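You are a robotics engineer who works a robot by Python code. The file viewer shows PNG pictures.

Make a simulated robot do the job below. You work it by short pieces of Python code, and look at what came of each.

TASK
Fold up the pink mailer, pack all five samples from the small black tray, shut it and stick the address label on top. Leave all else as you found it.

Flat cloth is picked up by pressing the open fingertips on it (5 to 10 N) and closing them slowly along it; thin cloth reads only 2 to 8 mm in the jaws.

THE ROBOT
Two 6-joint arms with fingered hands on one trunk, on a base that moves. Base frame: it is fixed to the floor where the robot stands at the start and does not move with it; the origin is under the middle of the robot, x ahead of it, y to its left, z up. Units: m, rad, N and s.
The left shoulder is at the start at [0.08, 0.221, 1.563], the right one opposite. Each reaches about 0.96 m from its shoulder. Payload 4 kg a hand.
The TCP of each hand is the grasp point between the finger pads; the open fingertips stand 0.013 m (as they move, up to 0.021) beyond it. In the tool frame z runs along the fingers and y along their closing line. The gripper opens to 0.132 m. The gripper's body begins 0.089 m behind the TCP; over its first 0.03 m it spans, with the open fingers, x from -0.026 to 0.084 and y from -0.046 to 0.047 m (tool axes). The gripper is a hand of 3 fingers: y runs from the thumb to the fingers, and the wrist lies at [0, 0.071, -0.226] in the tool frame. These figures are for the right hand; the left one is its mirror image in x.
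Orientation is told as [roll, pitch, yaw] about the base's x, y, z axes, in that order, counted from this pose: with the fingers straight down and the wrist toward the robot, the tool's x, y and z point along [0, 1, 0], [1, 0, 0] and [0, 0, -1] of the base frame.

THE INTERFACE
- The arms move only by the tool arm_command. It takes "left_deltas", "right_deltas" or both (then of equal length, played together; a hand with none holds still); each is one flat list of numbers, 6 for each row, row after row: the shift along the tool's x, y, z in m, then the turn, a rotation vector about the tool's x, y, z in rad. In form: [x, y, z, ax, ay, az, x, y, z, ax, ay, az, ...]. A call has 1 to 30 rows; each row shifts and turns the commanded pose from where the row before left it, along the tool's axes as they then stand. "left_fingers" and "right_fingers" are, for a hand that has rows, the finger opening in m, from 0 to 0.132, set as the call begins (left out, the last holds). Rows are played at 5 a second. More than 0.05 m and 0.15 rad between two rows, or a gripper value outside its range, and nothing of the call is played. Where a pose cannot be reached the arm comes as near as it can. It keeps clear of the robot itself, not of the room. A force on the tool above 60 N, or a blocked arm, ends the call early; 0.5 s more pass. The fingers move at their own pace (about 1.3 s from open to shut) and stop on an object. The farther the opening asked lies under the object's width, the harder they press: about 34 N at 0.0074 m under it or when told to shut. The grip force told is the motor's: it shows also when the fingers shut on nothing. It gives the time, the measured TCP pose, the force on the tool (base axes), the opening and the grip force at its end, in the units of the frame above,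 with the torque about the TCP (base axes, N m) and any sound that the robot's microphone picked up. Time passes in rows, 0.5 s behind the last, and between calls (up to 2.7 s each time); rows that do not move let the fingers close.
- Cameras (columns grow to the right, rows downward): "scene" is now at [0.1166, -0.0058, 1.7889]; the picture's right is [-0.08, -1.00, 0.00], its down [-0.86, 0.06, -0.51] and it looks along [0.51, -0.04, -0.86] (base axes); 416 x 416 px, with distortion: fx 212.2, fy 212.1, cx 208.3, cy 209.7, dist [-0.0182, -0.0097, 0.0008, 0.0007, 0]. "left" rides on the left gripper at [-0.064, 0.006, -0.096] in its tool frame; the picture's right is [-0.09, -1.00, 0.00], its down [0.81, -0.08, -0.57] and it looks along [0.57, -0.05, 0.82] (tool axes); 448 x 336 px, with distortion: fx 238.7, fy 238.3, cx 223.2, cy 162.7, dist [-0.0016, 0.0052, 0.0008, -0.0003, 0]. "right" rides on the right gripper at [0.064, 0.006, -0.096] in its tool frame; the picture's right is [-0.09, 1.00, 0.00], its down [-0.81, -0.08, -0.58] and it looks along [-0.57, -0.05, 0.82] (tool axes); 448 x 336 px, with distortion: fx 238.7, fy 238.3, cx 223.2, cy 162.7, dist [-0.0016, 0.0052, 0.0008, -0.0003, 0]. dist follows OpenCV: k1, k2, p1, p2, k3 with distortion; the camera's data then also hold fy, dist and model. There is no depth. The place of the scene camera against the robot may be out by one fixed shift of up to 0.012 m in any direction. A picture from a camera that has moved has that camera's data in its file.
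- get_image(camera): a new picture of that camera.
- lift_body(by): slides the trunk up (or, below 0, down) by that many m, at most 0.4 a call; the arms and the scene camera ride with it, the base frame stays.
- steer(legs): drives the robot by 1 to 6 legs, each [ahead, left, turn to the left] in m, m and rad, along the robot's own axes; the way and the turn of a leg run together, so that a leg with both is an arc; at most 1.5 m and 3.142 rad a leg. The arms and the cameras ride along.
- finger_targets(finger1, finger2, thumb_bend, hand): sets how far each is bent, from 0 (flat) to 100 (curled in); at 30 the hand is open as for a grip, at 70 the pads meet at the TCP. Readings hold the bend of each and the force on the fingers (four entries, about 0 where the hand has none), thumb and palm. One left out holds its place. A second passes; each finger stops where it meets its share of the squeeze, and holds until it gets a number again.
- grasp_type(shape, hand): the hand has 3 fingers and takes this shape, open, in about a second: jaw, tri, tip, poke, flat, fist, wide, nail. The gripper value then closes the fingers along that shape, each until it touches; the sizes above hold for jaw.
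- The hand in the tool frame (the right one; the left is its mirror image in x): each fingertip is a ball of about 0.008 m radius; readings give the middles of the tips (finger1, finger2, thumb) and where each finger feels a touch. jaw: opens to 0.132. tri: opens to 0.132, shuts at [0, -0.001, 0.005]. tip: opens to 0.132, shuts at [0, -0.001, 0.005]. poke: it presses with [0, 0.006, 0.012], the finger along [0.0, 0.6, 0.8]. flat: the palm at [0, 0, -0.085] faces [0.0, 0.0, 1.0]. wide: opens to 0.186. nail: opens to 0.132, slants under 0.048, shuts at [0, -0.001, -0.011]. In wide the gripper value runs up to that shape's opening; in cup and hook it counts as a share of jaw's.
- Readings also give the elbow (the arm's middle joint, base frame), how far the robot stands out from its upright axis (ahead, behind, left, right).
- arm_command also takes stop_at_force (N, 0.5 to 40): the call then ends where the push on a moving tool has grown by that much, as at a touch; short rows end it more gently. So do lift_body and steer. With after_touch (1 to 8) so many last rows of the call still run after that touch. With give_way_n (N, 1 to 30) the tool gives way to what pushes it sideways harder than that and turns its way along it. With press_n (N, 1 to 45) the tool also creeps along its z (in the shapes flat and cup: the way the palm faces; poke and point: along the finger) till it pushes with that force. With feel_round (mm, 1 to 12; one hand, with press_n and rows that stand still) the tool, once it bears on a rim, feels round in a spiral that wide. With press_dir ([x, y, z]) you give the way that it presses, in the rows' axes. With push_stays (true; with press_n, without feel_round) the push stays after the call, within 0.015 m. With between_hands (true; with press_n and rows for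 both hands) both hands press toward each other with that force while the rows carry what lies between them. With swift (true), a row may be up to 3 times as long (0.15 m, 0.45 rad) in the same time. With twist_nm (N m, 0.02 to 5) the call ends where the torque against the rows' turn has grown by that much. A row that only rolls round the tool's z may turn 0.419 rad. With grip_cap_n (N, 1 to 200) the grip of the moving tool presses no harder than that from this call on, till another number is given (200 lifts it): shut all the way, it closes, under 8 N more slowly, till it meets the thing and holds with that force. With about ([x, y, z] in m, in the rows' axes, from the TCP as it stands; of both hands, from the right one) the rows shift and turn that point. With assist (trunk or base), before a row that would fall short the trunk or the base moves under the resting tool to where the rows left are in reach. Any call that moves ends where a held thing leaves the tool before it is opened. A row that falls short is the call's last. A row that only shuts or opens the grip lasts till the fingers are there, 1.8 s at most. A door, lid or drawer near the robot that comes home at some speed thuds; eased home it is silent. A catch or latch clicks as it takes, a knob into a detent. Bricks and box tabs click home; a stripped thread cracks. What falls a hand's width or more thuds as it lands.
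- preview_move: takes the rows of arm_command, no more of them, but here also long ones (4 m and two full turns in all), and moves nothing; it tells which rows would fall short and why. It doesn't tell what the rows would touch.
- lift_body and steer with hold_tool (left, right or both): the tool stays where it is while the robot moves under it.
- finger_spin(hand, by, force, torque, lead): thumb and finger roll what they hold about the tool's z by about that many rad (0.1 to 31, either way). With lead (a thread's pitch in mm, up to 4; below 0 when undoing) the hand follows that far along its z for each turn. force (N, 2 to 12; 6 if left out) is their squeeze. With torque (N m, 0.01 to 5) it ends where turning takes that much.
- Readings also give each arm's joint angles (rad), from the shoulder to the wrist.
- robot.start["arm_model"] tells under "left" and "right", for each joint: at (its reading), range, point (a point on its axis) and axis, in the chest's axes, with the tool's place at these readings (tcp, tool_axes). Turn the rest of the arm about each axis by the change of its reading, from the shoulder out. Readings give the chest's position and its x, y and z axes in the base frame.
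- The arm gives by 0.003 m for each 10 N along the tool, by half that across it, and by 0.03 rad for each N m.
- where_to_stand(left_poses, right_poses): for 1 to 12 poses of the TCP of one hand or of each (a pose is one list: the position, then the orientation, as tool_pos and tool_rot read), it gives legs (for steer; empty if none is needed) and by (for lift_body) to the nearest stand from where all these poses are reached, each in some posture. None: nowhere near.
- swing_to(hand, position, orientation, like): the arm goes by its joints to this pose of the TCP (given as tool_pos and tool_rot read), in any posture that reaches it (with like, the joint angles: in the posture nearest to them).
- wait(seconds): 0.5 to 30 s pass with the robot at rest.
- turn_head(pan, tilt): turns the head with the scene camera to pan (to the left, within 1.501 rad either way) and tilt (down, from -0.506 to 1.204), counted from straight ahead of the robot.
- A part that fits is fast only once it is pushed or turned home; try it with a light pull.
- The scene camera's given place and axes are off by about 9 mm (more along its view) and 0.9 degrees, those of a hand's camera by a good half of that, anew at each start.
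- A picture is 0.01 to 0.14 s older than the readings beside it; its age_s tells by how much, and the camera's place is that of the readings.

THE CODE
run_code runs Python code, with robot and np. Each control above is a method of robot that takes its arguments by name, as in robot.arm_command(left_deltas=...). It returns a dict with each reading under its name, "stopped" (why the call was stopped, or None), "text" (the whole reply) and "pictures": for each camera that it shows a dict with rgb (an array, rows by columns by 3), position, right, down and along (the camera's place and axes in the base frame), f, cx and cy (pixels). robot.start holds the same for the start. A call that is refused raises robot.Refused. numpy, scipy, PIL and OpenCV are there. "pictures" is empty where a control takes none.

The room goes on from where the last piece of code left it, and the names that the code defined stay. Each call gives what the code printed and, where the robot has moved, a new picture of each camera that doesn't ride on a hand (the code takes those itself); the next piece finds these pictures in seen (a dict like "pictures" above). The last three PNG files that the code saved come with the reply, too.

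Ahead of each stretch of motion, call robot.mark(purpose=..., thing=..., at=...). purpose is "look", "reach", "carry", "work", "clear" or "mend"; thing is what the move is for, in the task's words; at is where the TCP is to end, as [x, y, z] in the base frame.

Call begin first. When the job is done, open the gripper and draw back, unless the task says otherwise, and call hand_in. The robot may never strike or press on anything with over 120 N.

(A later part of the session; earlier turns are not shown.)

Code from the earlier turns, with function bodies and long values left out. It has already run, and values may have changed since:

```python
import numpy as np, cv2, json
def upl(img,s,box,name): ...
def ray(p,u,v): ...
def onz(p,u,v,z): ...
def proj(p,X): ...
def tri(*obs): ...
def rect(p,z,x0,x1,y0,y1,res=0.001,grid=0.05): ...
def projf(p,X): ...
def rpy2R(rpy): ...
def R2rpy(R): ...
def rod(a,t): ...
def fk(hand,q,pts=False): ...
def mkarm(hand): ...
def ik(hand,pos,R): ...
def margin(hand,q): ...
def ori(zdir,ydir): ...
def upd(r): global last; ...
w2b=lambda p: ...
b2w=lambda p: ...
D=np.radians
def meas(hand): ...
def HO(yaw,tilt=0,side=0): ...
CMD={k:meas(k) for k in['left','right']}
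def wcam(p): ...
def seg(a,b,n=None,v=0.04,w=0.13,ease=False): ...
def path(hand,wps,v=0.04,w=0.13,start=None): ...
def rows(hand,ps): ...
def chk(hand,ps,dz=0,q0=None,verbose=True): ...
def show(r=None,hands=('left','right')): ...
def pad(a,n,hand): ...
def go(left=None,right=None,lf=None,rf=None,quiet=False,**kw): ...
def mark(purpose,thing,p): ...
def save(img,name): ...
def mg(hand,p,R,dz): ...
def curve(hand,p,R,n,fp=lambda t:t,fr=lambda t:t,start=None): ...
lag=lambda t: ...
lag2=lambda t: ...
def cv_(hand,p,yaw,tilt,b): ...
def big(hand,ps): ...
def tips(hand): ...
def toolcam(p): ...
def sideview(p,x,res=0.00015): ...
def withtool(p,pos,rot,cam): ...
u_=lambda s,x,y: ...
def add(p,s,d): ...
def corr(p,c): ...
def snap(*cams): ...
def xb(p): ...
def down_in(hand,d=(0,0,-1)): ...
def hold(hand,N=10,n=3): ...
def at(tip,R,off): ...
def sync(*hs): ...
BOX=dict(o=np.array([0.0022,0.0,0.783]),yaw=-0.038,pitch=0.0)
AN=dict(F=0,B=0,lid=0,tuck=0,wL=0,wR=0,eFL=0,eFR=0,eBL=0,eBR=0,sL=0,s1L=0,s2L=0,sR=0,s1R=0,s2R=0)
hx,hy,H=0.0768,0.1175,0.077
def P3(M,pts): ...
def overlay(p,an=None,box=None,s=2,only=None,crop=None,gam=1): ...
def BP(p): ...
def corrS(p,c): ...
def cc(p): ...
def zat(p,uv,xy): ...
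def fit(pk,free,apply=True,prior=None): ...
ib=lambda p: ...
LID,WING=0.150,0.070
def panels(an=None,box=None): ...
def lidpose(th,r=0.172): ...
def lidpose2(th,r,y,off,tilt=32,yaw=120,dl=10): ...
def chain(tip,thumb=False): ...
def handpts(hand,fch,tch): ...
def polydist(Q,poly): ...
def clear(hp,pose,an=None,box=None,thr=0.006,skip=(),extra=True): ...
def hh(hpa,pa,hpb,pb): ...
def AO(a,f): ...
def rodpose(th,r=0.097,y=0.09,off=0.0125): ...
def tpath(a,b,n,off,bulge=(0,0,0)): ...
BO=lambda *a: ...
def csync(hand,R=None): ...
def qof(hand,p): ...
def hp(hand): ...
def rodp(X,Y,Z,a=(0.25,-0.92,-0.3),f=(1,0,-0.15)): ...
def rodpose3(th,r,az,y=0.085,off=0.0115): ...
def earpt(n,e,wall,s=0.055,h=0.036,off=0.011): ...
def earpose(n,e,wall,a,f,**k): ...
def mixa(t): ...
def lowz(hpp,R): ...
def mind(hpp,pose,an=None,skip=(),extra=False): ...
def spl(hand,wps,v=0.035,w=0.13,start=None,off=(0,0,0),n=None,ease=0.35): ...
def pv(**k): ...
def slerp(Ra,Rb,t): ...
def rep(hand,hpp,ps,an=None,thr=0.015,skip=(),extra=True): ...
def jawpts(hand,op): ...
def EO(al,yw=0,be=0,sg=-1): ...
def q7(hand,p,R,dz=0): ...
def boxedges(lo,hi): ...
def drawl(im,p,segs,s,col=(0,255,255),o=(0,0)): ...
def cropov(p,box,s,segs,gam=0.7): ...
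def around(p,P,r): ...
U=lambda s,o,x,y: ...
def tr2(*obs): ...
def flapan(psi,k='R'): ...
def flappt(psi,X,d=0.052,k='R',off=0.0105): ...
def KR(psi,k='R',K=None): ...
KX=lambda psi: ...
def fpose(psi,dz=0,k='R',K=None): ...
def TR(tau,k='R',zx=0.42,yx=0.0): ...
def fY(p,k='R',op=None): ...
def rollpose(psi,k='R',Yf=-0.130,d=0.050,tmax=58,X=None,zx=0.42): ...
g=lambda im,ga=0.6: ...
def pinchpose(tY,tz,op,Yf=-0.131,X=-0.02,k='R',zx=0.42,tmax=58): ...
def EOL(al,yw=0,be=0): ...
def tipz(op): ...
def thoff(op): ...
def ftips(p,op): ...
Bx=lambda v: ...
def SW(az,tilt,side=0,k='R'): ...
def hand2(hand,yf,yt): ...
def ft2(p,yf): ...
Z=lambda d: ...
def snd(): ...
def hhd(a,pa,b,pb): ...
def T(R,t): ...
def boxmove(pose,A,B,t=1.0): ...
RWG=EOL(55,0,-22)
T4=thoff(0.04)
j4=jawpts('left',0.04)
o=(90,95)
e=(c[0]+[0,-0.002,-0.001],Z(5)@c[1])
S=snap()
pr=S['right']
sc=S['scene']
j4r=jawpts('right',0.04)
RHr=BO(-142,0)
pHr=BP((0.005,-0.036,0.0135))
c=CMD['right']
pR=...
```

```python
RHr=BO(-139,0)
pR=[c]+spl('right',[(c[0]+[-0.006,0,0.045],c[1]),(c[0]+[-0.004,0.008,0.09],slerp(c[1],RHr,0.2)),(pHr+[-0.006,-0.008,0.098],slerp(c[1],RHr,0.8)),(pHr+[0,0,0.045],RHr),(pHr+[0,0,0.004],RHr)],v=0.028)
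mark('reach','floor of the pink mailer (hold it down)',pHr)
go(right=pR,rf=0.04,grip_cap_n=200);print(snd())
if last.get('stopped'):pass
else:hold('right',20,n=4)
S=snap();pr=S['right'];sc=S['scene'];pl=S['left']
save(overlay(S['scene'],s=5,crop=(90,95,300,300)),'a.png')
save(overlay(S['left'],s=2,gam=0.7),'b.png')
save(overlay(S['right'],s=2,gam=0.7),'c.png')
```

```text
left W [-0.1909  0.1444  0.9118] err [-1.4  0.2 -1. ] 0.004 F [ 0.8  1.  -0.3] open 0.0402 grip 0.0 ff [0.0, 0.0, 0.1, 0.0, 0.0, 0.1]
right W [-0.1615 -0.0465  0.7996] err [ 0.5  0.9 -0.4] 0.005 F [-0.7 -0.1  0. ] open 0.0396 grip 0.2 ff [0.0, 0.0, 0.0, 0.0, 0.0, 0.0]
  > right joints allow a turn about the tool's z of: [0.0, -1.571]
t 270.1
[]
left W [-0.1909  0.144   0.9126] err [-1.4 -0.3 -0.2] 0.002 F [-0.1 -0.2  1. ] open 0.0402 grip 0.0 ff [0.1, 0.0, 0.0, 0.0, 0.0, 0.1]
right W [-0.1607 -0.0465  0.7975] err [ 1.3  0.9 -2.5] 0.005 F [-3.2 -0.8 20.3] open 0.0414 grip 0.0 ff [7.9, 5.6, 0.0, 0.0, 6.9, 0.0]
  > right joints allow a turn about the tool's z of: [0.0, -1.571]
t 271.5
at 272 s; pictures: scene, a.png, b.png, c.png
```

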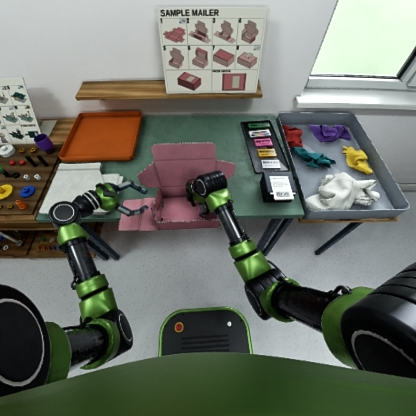

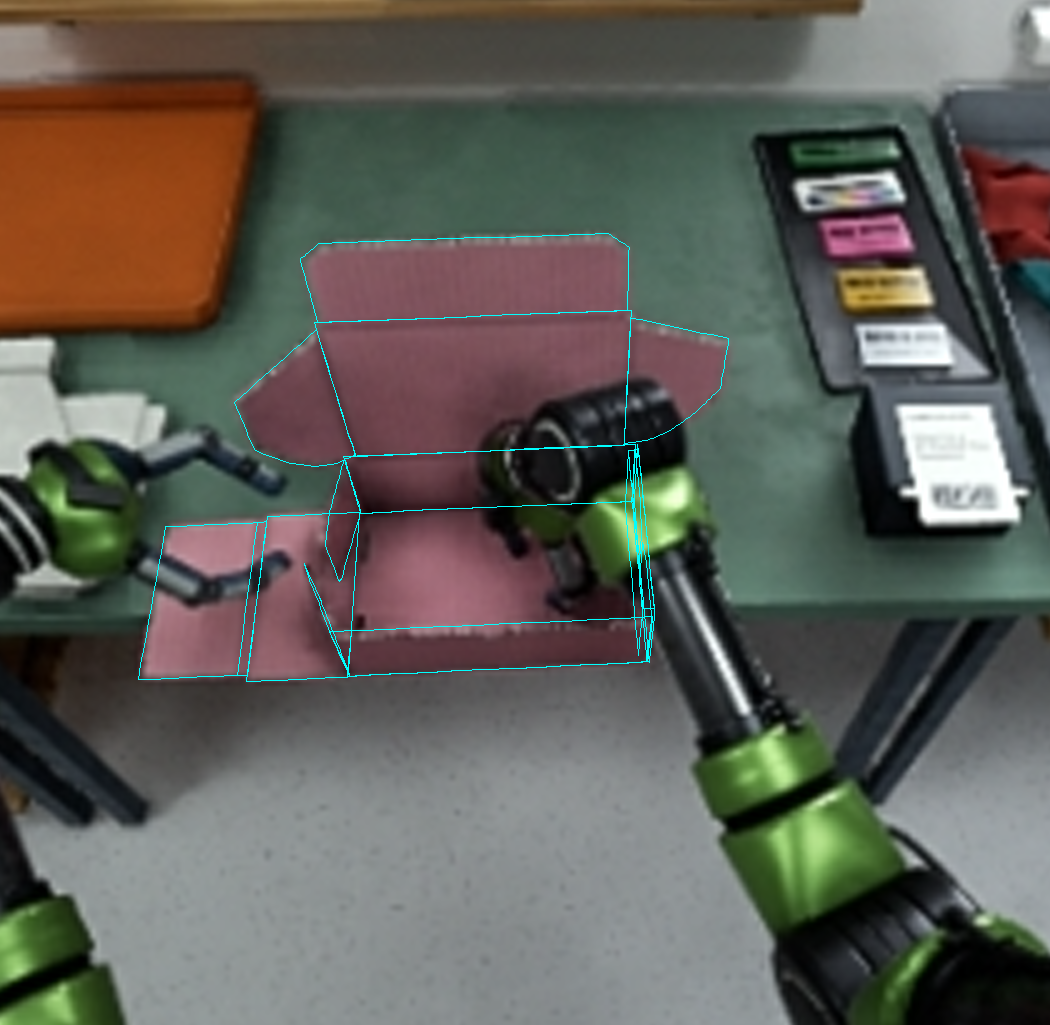

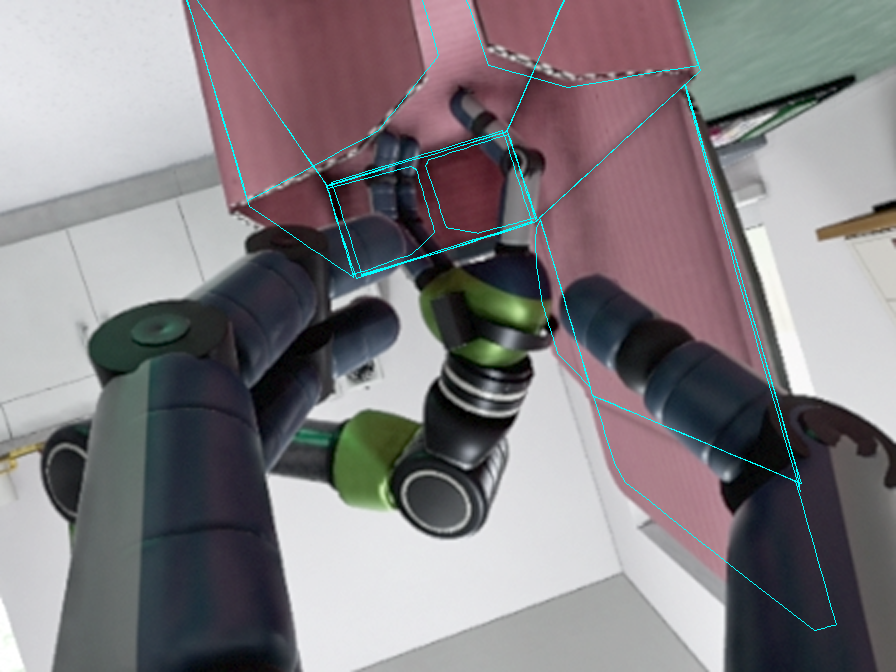

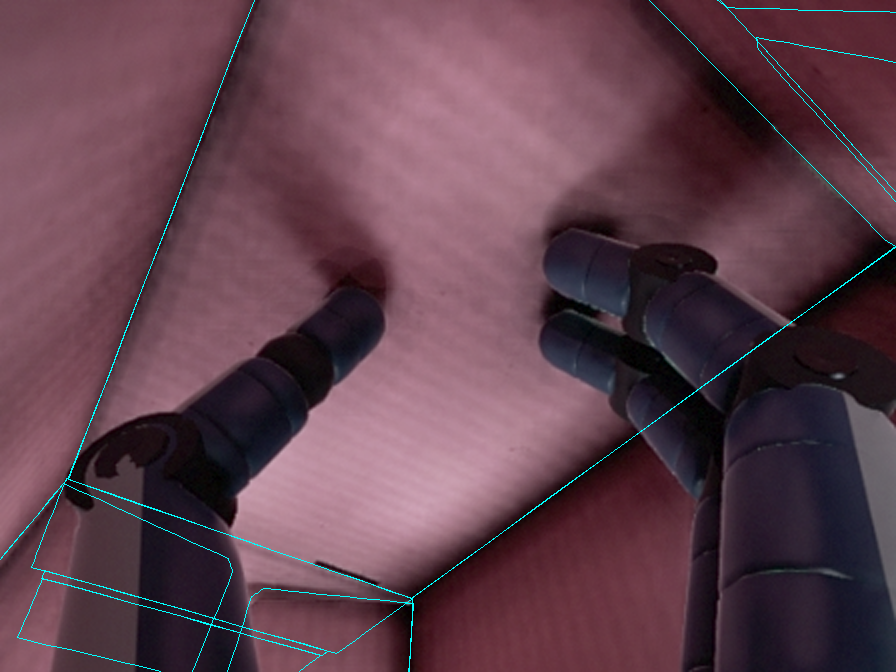

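```python
AN.update(F=86)
wg1=at(BP((0.125,0.147,0.122)),RWG,T4)
pL=spl('left',[at(BP((0.06,0.149,0.135)),RWG,T4),wg1],v=0.014,off=T4)
print(pv(left=pL))
mark('mend','left wing of the pink mailer',wg1[0])
go(left=pL)
S=snap();pr=S['right'];sc=S['scene'];pl=S['left']
AN.update(wL=-45,lid=-20)
save(overlay(S['scene'],s=5,crop=(90,95,300,300)),'a.png')
save(overlay(S['left'],s=2,gam=0.7),'b.png')
```

```text
{'left': 'ok'}
left W [-0.0718  0.1409  0.8972] err [-0.4 -0.2  0.4] 0.005 F [-2.3  0.6 -1.5] open 0.0392 grip 0.1 ff [0.0, 0.0, 0.1, 0.0, 2.7, 0.0]
right W [-0.1605 -0.0464  0.7974] err [ 0.2  0.1 -0.1] 0.006 F [-0.  -1.4 18.1] open 0.0414 grip 0.0 ff [7.1, 3.1, 0.0, 0.0, 7.6, 0.1]
  > left joints allow a turn about the tool's z of: [1.571, -0.175]
t 274.3
at 274 s; pictures: scene, a.png, b.png
```

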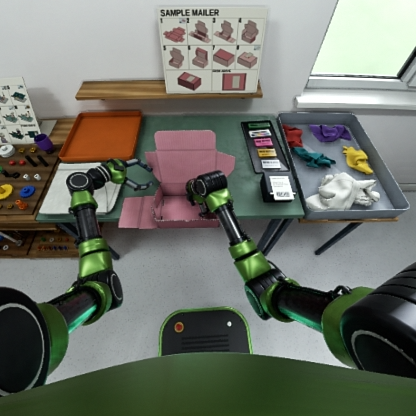

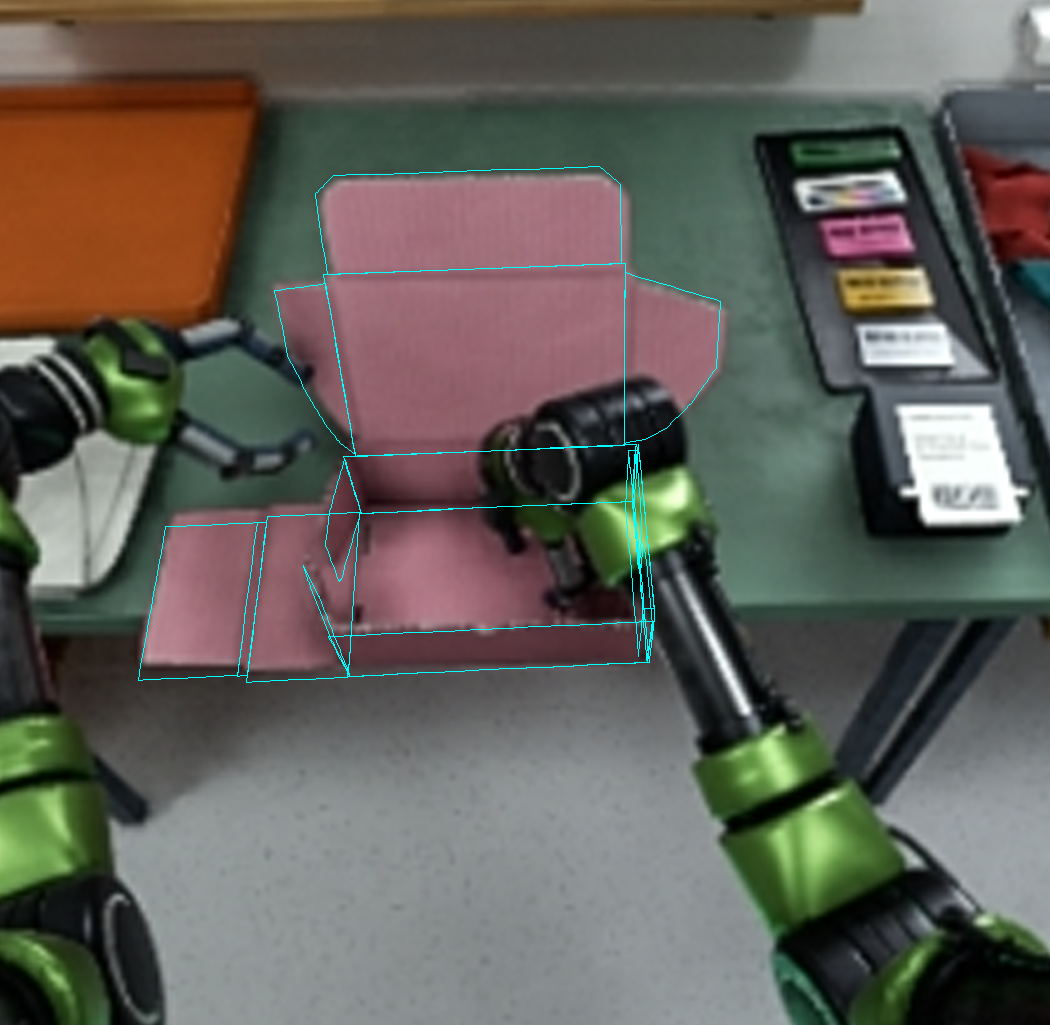

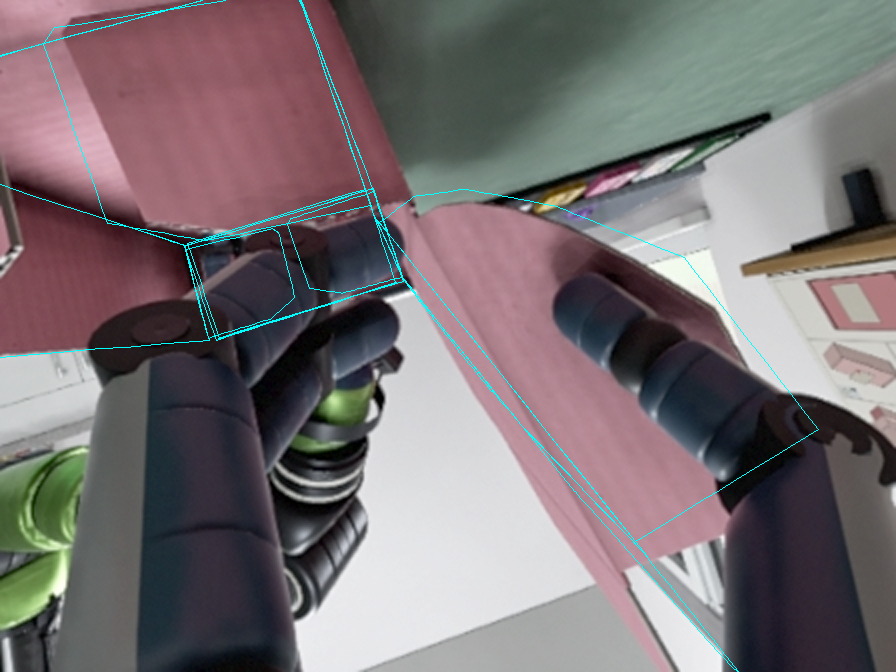

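```python
upd(robot.wait(seconds=5))
BOX['yaw']=D(-0.9);BOX['o'][:2]=[-0.165,-0.011]
RE=EOL(52,6,-18);C4=np.array([0,0,0.005])
es=at(BP((-0.003,0.168,0.042)),RE,C4);ed=at(BP((-0.002,0.083,0.036)),RE,C4)
pL=spl('left',[at(BP((0.07,0.160,0.128)),RWG,T4),at(BP((0.032,0.175,0.095)),RE,T4),es],v=0.022,off=T4)
rep('left',j4,pL,dict(wL=0,lid=0),thr=0.01);print(pv(left=pL),mg('left',*ed,0))
mark('reach','left ears of the pink mailer',es[0])
go(left=pL)
S=snap();pr=S['right'];sc=S['scene'];pl=S['left']
AN.update(wL=0,lid=-2,B=88)
save(overlay(S['scene'],s=5,crop=(90,95,300,300)),'a.png')
save(overlay(S['left'],s=2,gam=0.7),'b.png')
```

```text
1 [0.058 0.16  0.12 ] ['wL/thd -4']
2 [0.04  0.165 0.12 ] ['wL/thm -3']
left n 8 min margin 0.20 at 2 max step 0.08 q end [ 0.42  0.13  0.    1.52  1.28 -1.27  2.63]
{'left': 'ok'}  0.31( 2.7)
left W [-0.1676  0.1601  0.8271] err [-1.7 -0.9 -0.3] 0.006 F [ 1.  -0.2  0.7] open 0.0395 grip 0.1 ff [0.0, 0.0, 0.0, 0.1, 0.0, 0.0]
right W [-0.1594 -0.0455  0.7955] err [ 1.3  1.  -2. ] 0.008 F [-0.4 -1.1 19.5] open 0.0355 grip 0.4 ff [5.1, 5.0, 0.0, 0.0, 9.9, 0.1]
  > left joints allow a turn about the tool's z of: [1.222, -0.175]
t 281.4
at 281 s; pictures: scene, a.png, b.png
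```

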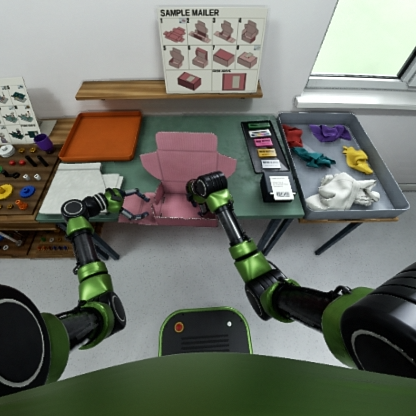

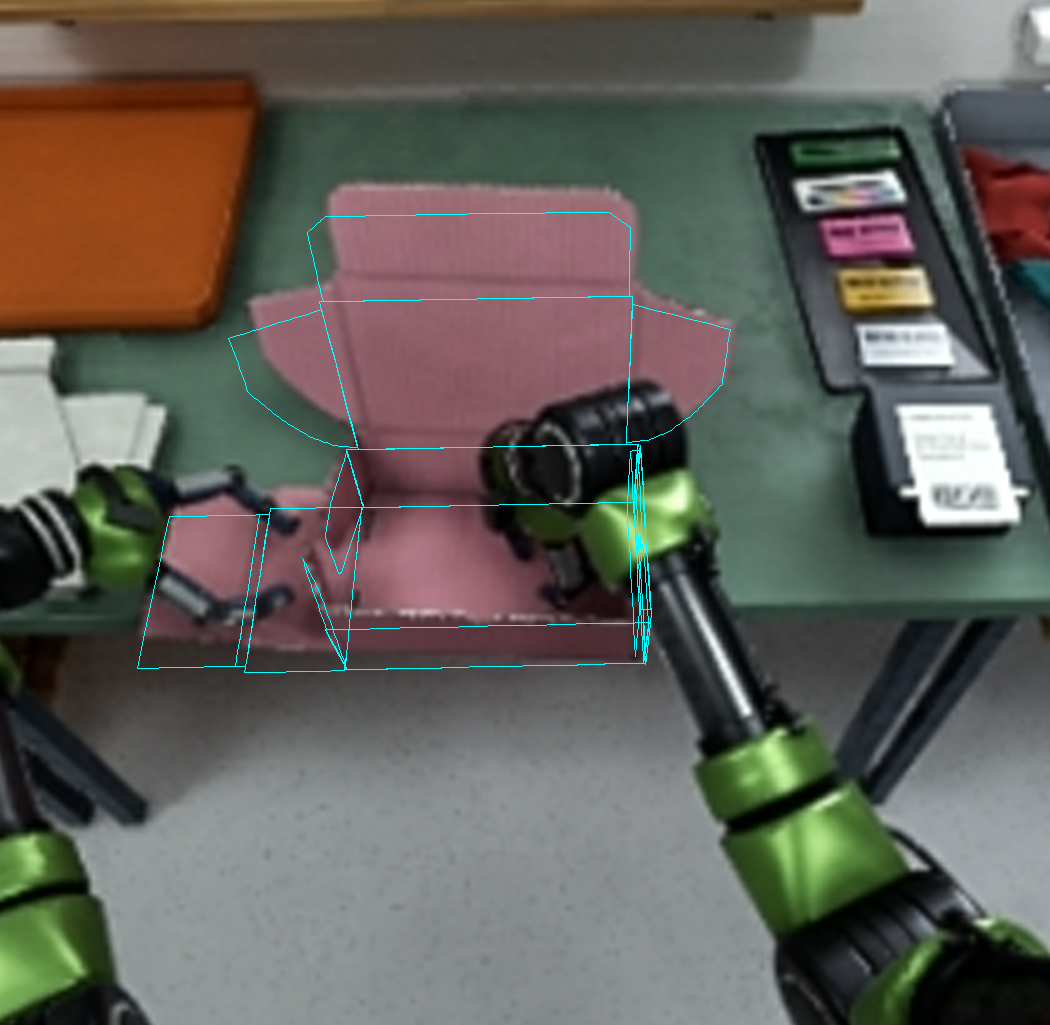

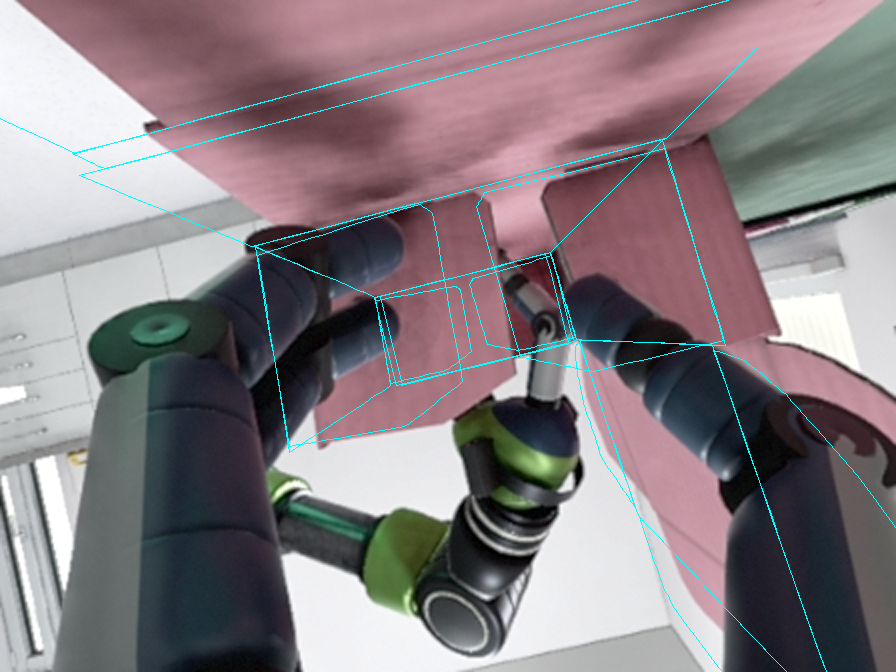

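```python
o=(90,95);AN.update(wL=-20,lid=-6)
fit([(pl,2,'base',(hx,hy+0.0),(708,137)),(pl,2,'B',(H,0.116,-0.002),(780,335)),(pl,2,'F',(H,-0.116,-0.002),(319,447)),(pl,2,'sL',(0.078,0.0775),(143,127)),
     (pl,2,'eFL',(0.069,0.003),(475,194)),(pl,2,'eFL',(0.073,0.060),(515,373)),(pl,2,'eBL',(0.069,-0.003),(548,184)),
     (sc,5,'s2L',(0.078,0.0715),(146,637),o),(sc,5,'base',(hx,hy),(368,494),o),(sc,5,'base',(-hx,-hy),(643,660),o),(sc,5,'lid',(LID,0.1065),(335,276),o),(sc,5,'lid',(LID,-0.1065),(636,281),o),(sc,5,'wL',(WING,-0.119),(250,300),o)],
    ['ox','oy','yaw','F','B','lid','eFL','eBL','wL'])
save(overlay(S['scene'],s=5,crop=(90,95,300,300)),'a.png')
save(overlay(S['left'],s=2,gam=0.7),'b.png')
print(P3(*panels()['s2L']).round(3),ib(meas('left')[0]),ib(meas('right')[0]))
```

```text
{'ox': -158.3, 'oy': -7.3, 'yaw': -5.0, 'F': 85.0, 'B': 84.0, 'lid': -1.6, 'eFL': 71.6, 'eBL': 73.3, 'wL': -8.7} res [-2.9 -3.5  0.8 -3.2 -3.7  1.3  1.7  1.9 -0.2 -0.7  1.1 -0.6 -1.1 -1.3
 -2.9  0.2 -0.6 -0.2 -1.9  1.  -1.1 -0.7  0.   0.4 -0.9 -0.6]
[[-0.069  0.189  0.782]
 [-0.063  0.266  0.782]
 [-0.205  0.278  0.782]
 [-0.212  0.202  0.782]] [-0.0237  0.166   0.0446] [ 0.0022 -0.0381  0.013 ]
at 281 s; pictures: a.png, b.png
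```

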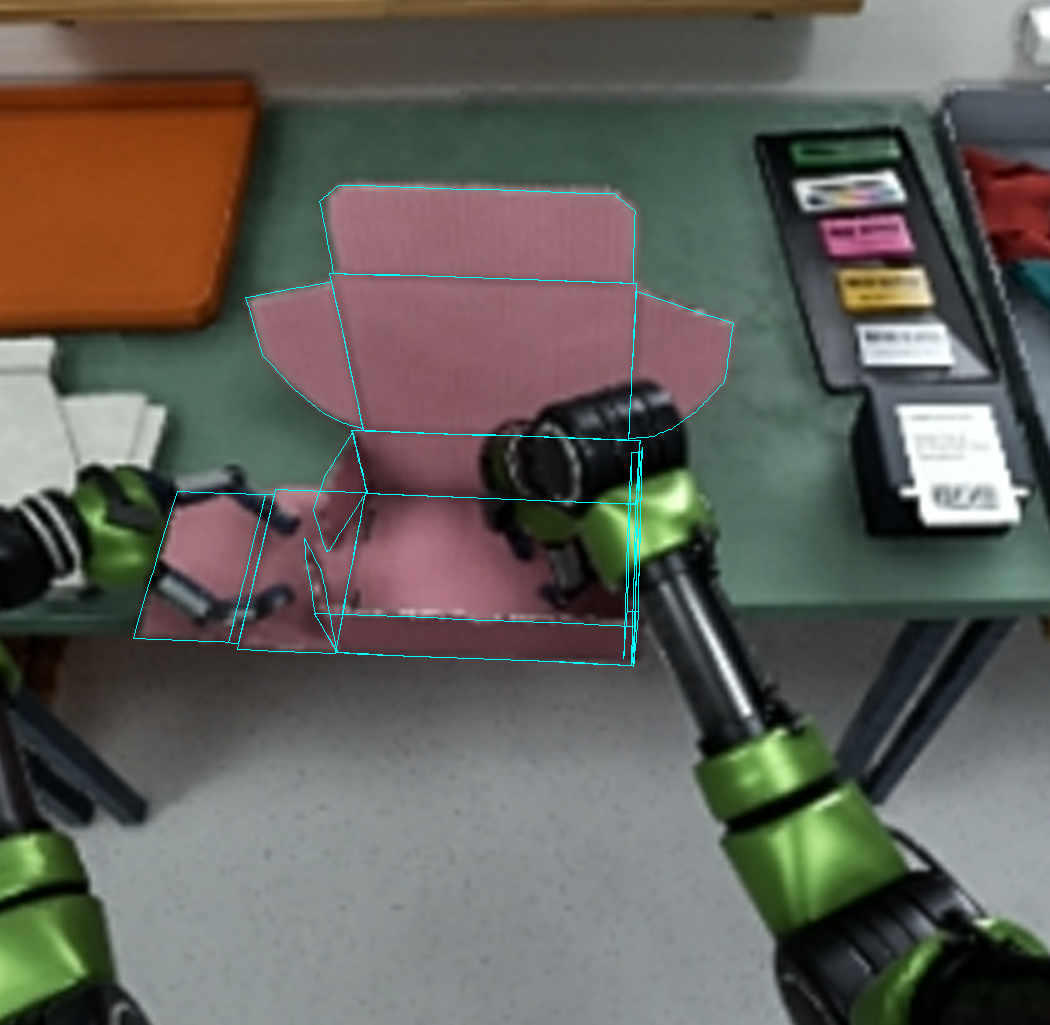

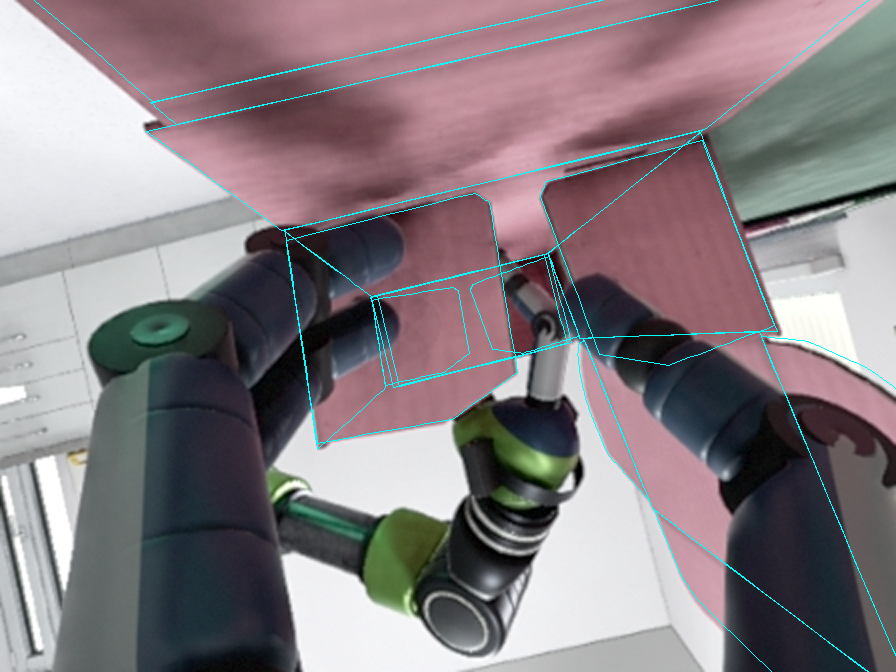

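```python
BOX['o'][1]=-0.0095
RE=EOL(52,7,-18)
e1=at(BP((-0.003,0.145,0.038)),RE,C4);ed=at(BP((-0.001,0.083,0.036)),RE,C4)
pL=spl('left',[e1,ed],v=0.012,ease=0.5);print(len(pL),pv(left=pL))
for e in(128,133,138):print(e,clear(j4,ed,dict(eFL=e,eBL=e),thr=0.012,extra=False))
mark('work','left ears of the pink mailer',ed[0])
go(left=pL)
S=snap();pr=S['right'];sc=S['scene'];pl=S['left']
AN.update(eFL=133,eBL=133)
save(overlay(S['scene'],s=5,crop=(90,95,300,300)),'a.png')
save(overlay(S['left'],s=2,gam=0.7),'b.png')
```

```text
10 {'left': 'ok'}
128 ['base/f1d 10', 'eFL/f2d -9', 'eBL/thd -4']
133 ['base/f1d 10', 'eFL/f2d -4', 'eBL/thd 1']
138 ['base/f1d 10', 'eFL/f2d 1', 'eBL/thd 7']
left W [-0.1516  0.0782  0.8223] err [0.6 0.8 0.9] 0.001 F [0.2 1.  0.2] open 0.0394 grip 0.0 ff [0.0, 1.0, 0.0, 0.1, 0.5, 0.0]
right W [-0.1594 -0.0456  0.7955] err [ 1.3  0.9 -2. ] 0.008 F [-0.1 -0.1 19.6] open 0.0355 grip 0.5 ff [5.1, 5.0, 0.0, 0.0, 9.9, 0.0]
  > left joints allow a turn about the tool's z of: [1.396, -0.175]
t 283.9
at 284 s; pictures: scene, a.png, b.png
```

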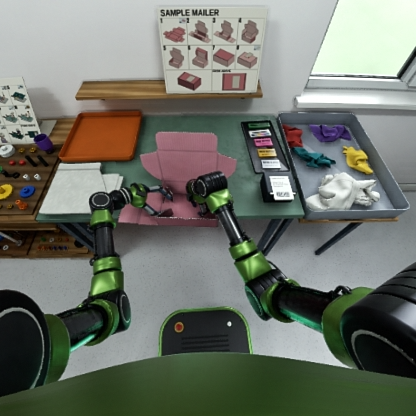

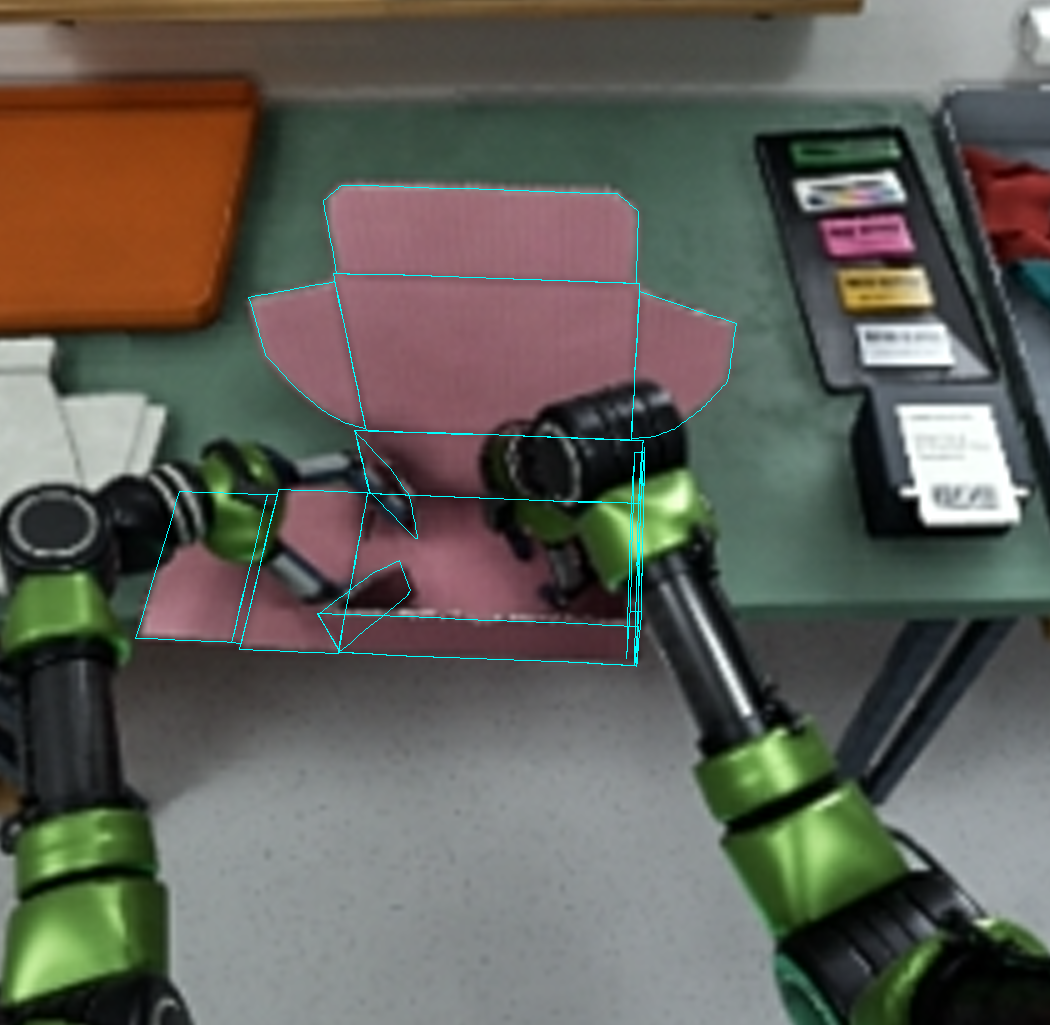

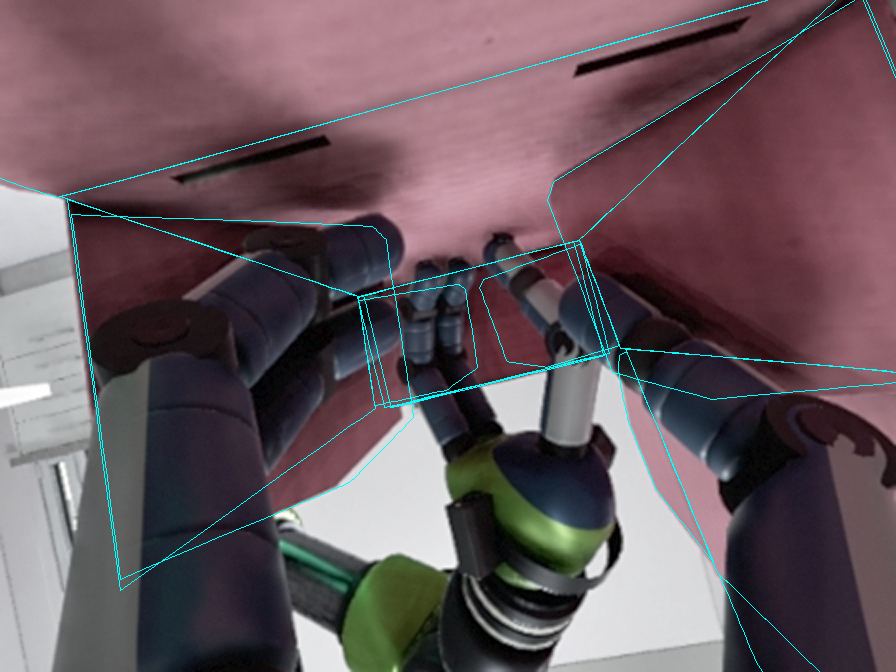

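```python
e=(ed[0]+Bx((-0.019,-0.004,0)),Z(3)@ed[1]);print(mg('left',*e,0))
mark('mend','pink mailer (turn it square again)',e[0])
go(left=path('left',[(e[0],e[1],8)]),stop_at_force=9)
S=snap();pr=S['right'];sc=S['scene'];pl=S['left']
save(overlay(S['scene'],s=5,crop=(90,95,300,300)),'a.png')
save(overlay(S['left'],s=2,gam=0.7),'b.png')
```

```text
0.33( 2.7)
left W [-0.1701  0.0758  0.8225] err [1.4 0.9 1.1] 0.007 F [ 4.9  1.7 -0.2] open 0.0389 grip 0.0 ff [0.0, 4.7, 0.1, 0.1, 0.4, 0.0]
right W [-0.1598 -0.0457  0.7951] err [ 0.9  0.8 -2.4] 0.005 F [-3.4  1.2 22.1] open 0.0364 grip 1.0 ff [5.4, 5.9, 0.0, 0.0, 9.8, 0.0]
  > left joints allow a turn about the tool's z of: [1.571, -0.175]
t 285.9
at 286 s; pictures: scene, a.png, b.png
```

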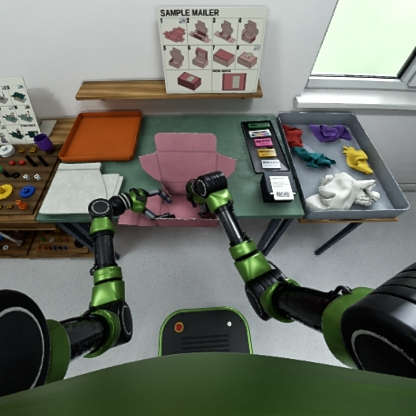

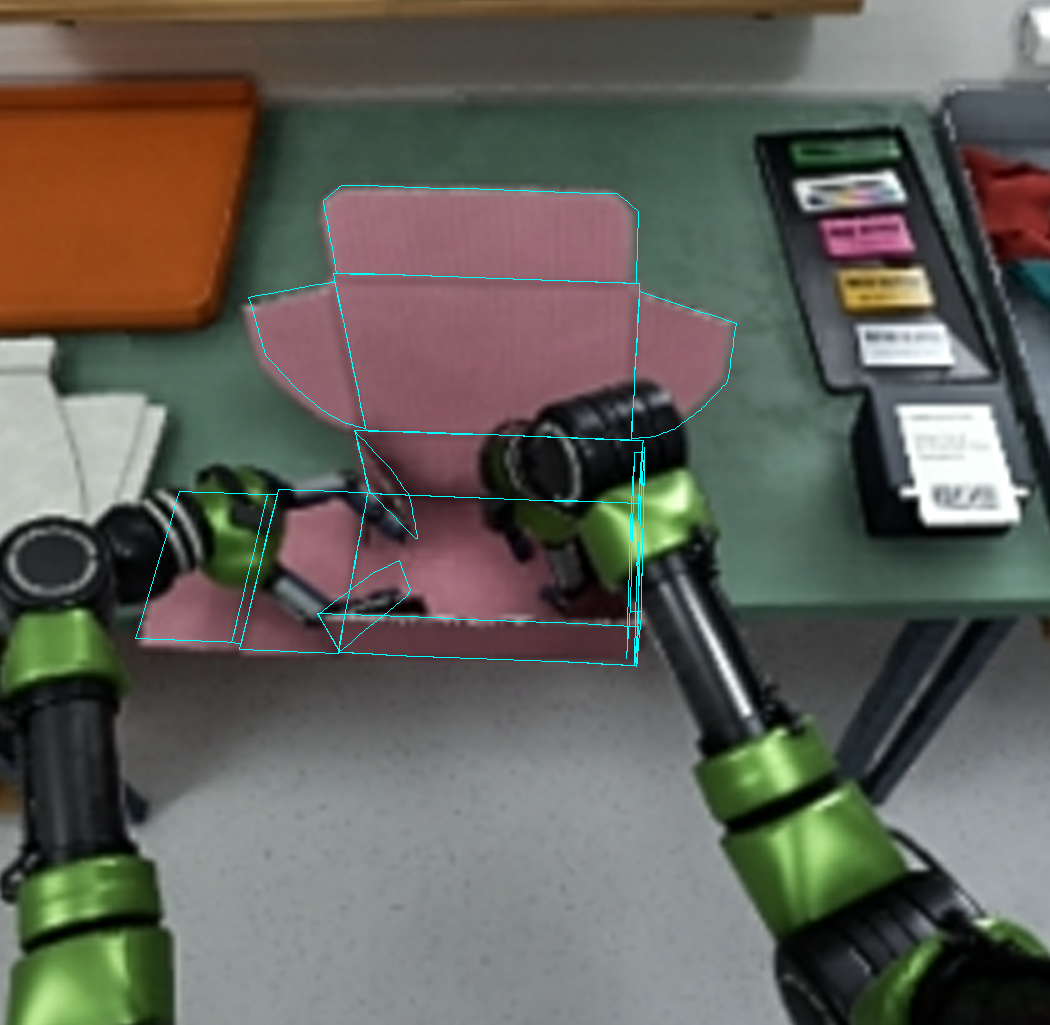

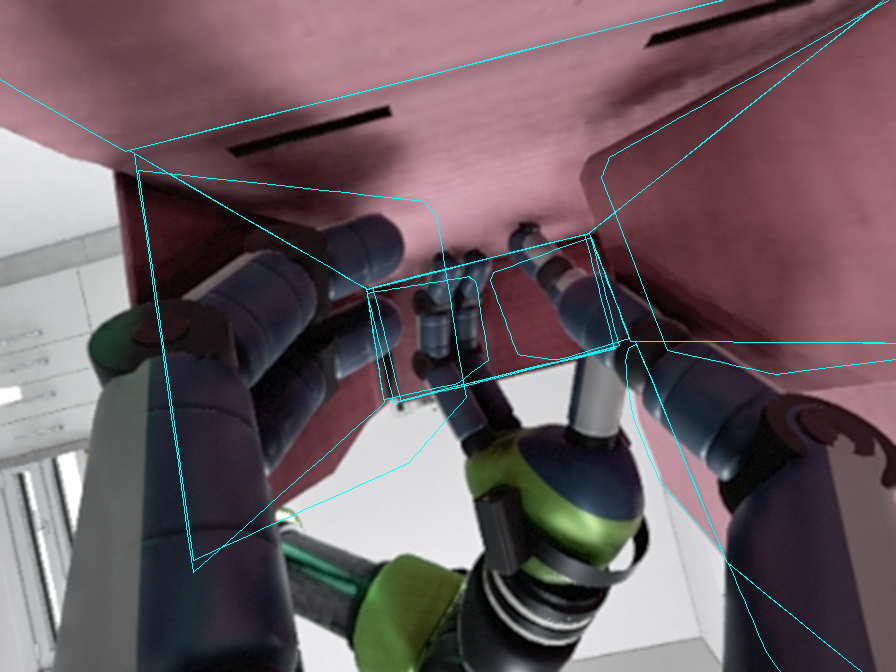

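```python
c=CMD['left']
e2=(c[0]+Bx((-0.011,-0.002,0)),c[1])
e3=(c[0]+Bx((0.012,0.001,0)),c[1])
go(left=path('left',[(e2[0],e2[1],4),(e2[0],e2[1],2),(e3[0],e3[1],3)]))
S=snap();pr=S['right'];sc=S['scene'];pl=S['left']
save(overlay(S['scene'],s=5,crop=(90,95,300,300)),'a.png')
save(overlay(S['left'],s=2,gam=0.7),'b.png')
```

```text
left W [-0.1592  0.0762  0.8207] err [ 0.3  1.2 -0.7] 0.006 F [ 0.2 -0.6  0.8] open 0.0389 grip 0.1 ff [0.1, 0.3, 0.0, 0.1, 0.5, 0.1]
right W [-0.1602 -0.0454  0.7956] err [ 0.5  1.1 -1.9] 0.007 F [-2.4  0.2 19.5] open 0.0381 grip 0.8 ff [4.7, 5.6, 0.1, 0.0, 9.3, 0.0]
  > left joints allow a turn about the tool's z of: [1.571, -0.175]
t 289.1
at 289 s; pictures: scene, a.png, b.png
```

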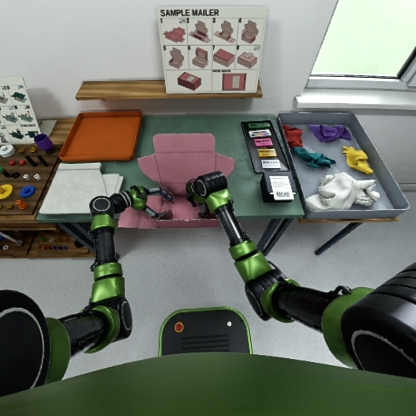

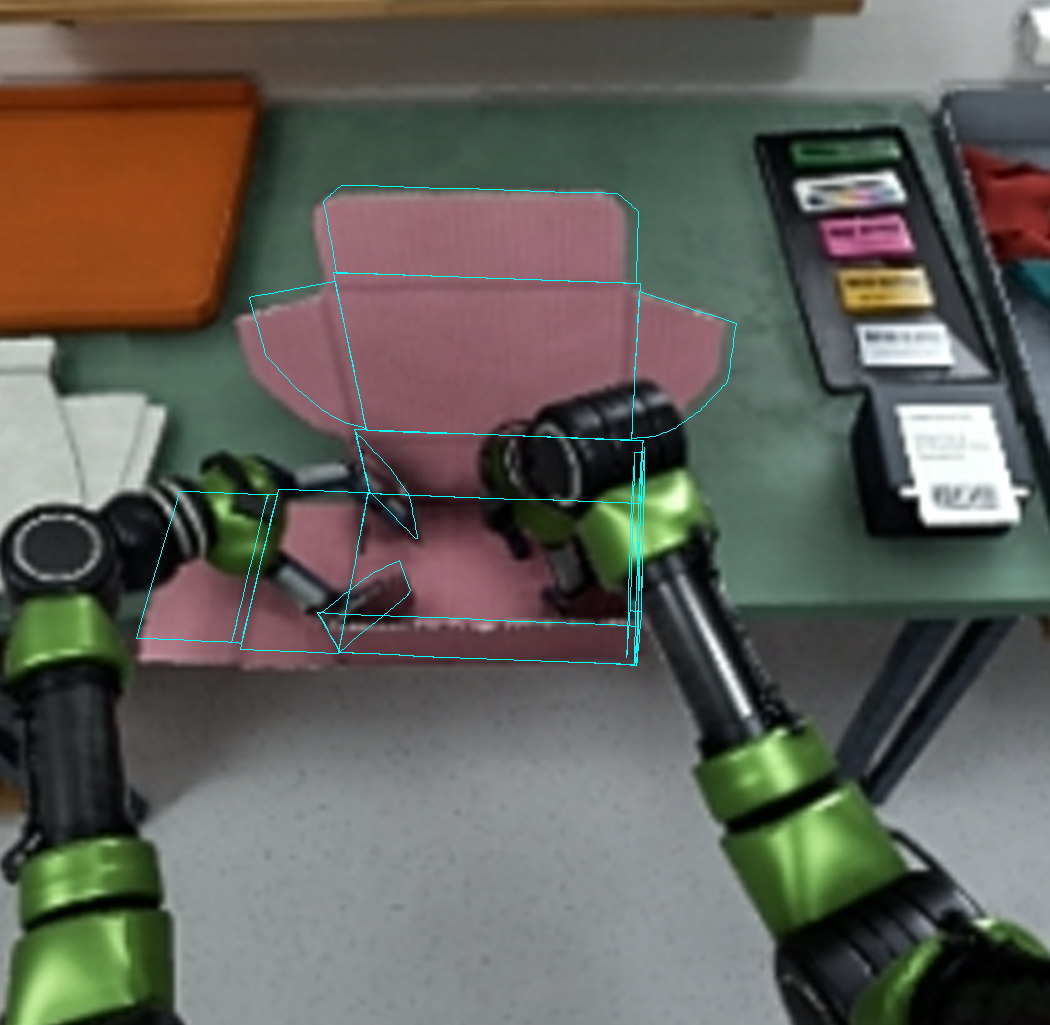

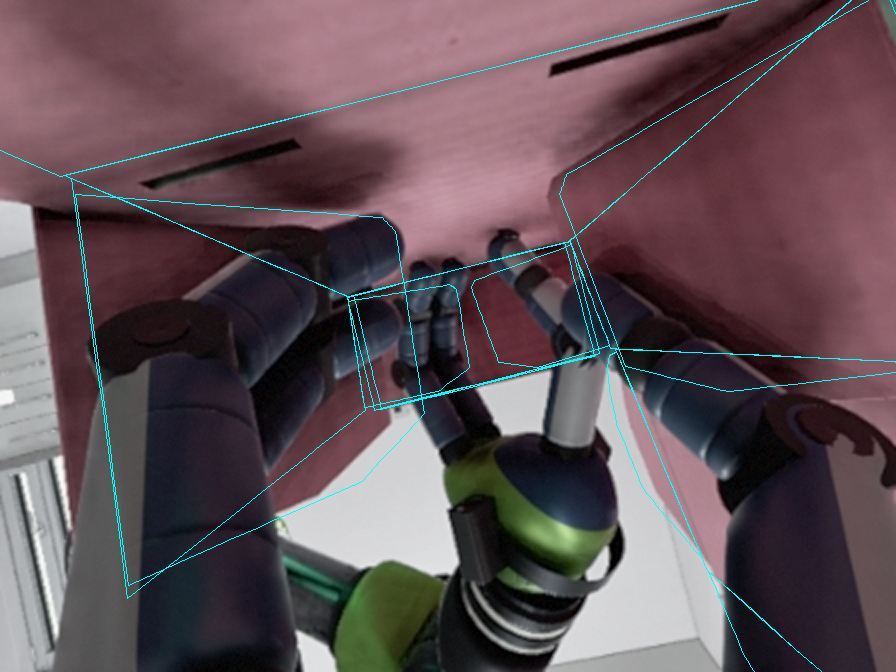

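```python
o=(90,95)
fit([(pl,2,'base',(-hx,hy),(33,205)),(pl,2,'base',(-0.056,0.1125),(145,186)),(pl,2,'base',(-0.025,0.1125),(298,144)),(pl,2,'base',(0.025,0.1125),(552,70)),(pl,2,'base',(0.056,0.1125),(724,19)),
     (sc,5,'s2L',(0.078,0.0715),(140,661),o),(sc,5,'sL',(0.078,0.0775),(243,668),o),(sc,5,'base',(-hx,-hy),(643,661),o),(sc,5,'lid',(LID,0.1065),(327,286),o),(sc,5,'lid',(LID,-0.1065),(629,285),o)],['ox','oy','yaw','lid'])
print(P3(*panels()['s2L']).round(3),ib(meas('left')[0]),ib(meas('right')[0]))
AN.update(eFL=95,eBL=88)
OP=0.062;TH=thoff(OP);TH[2]=0.005;jL=jawpts('left',OP)
KX=lambda psi:np.interp(psi,[0,20,90,180],[-0.052,-0.050,-0.030,-0.020])
K0L=KR(0,'L');c=CMD['left']
r1=(BP((-0.006,0.148,0.054)),slerp(c[1],K0L,0.08))
r2=at(BP((-0.030,0.225,0.064)),slerp(c[1],K0L,0.45),TH)
r3=at(BP((-0.060,0.305,0.024)),slerp(c[1],K0L,0.9),TH)
r4=at(BP((-0.058,0.312,-0.022)),K0L,TH)
r5=at(BP((-0.054,0.280,-0.029)),K0L,TH)
pL=spl('left',[r1,r2,r3,r4,r5],v=0.028,w=0.1,off=TH)
print(len(pL));rep('left',jL,pL,thr=0.018);print(pv(left=pL))
for psi in(0,20,45,70,90):
    p=fpose(psi,k='L');print(psi,mg('left',*p,0),clear(jL,p,flapan(psi,'L'),thr=0.015))
```

```text
{'ox': -161.8, 'oy': -9.9, 'yaw': -1.2, 'lid': -0.0} res [ 0.5 -2.8  3.5 -3.4 -0.1 -3.3 -2.7 -2.  -6.7 -0.1 -1.1  0.3  0.  -0.1
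  0.1 -0.3 -1.2  0.2  0.3 -0.4]
[[-0.086  0.192  0.782]
 [-0.084  0.269  0.782]
 [-0.227  0.272  0.782]
 [-0.229  0.195  0.782]] [0.0008 0.0861 0.0382] [ 0.0023 -0.0355  0.0131]
15
0 [-0.     0.101  0.044] ['base/f1d 12', 'eFL/f1d -9', 'eBL/thm -9', 'sL/f1d 14', 'table/f1d 14']
1 [-0.002  0.12   0.05 ] ['eFL/f2d -9', 'eBL/thd -9', 'sL/f1d 17']
2 [-0.005  0.14   0.054] ['eFL/f2d 10', 'eBL/thd 4']
4 [-0.024  0.18   0.052] ['sL/f1d 17']
5 [-0.043  0.199  0.051] ['sL/f1d 16', 's1L/f1d 15', 's2L/f1d 15']
11 [-0.093  0.306 -0.02 ] ['table/thd 17']
12 [-0.091  0.308 -0.042] ['table/thd 15']
13 [-0.089  0.298 -0.048] ['table/thd 14']
14 [-0.087  0.276 -0.05 ] ['s2L/thd 15', 'table/thd 12']
left n 15 min margin 0.34 at 0 max step 0.17 q end [ 0.82  0.18  0.    0.88  1.79 -1.54  1.96]
{'left': 'ok'}
0  0.53( 2.0) ['s2L/thm -10', 'table/thd 10']
20  0.45( 2.0) ['s2L/thm -5']
45  0.40( 1.9) ['s2L/thd -0']
70  0.37( 1.7) ['s2L/thd -0']
90  0.35( 1.6) ['s2L/thd -0']
at 289 s; pictures: scene
```

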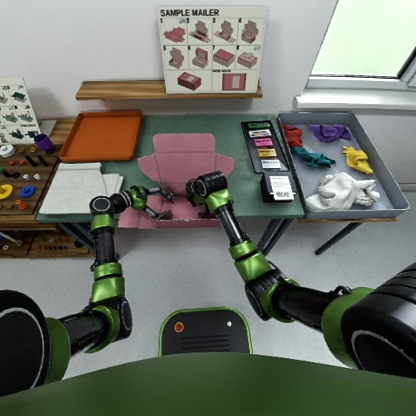

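```python
upd(robot.wait(seconds=3))
mark('reach','left side flap of the pink mailer',r5[0])
go(left=pL,lf=OP)
S=snap();pr=S['right'];sc=S['scene'];pl=S['left']
save(overlay(S['scene'],s=7,crop=(105,125,255,260)),'a.png')
save(overlay(S['left'],s=2,gam=0.7),'b.png')
save(overlay(S['right'],s=4,gam=0.6,crop=(60,230,260,336)),'c.png')
```

```text
left W [-0.2421  0.2681  0.7314] err [ 0.9  0.5 -1.2] 0.007 F [-0.1 -0.6  0.4] open 0.0618 grip 0.1 ff [0.1, 0.0, 0.1, 0.0, 0.1, 0.1]
right W [-0.1601 -0.0453  0.7956] err [ 0.6  1.2 -1.9] 0.005 F [-0.8  0.3 19.8] open 0.0381 grip 0.8 ff [5.0, 5.6, 0.1, 0.0, 9.1, 0.1]
  > left joints allow a turn about the tool's z of: [0.524, -0.873]
t 295.8
at 296 s; pictures: scene, a.png, b.png, c.png
```

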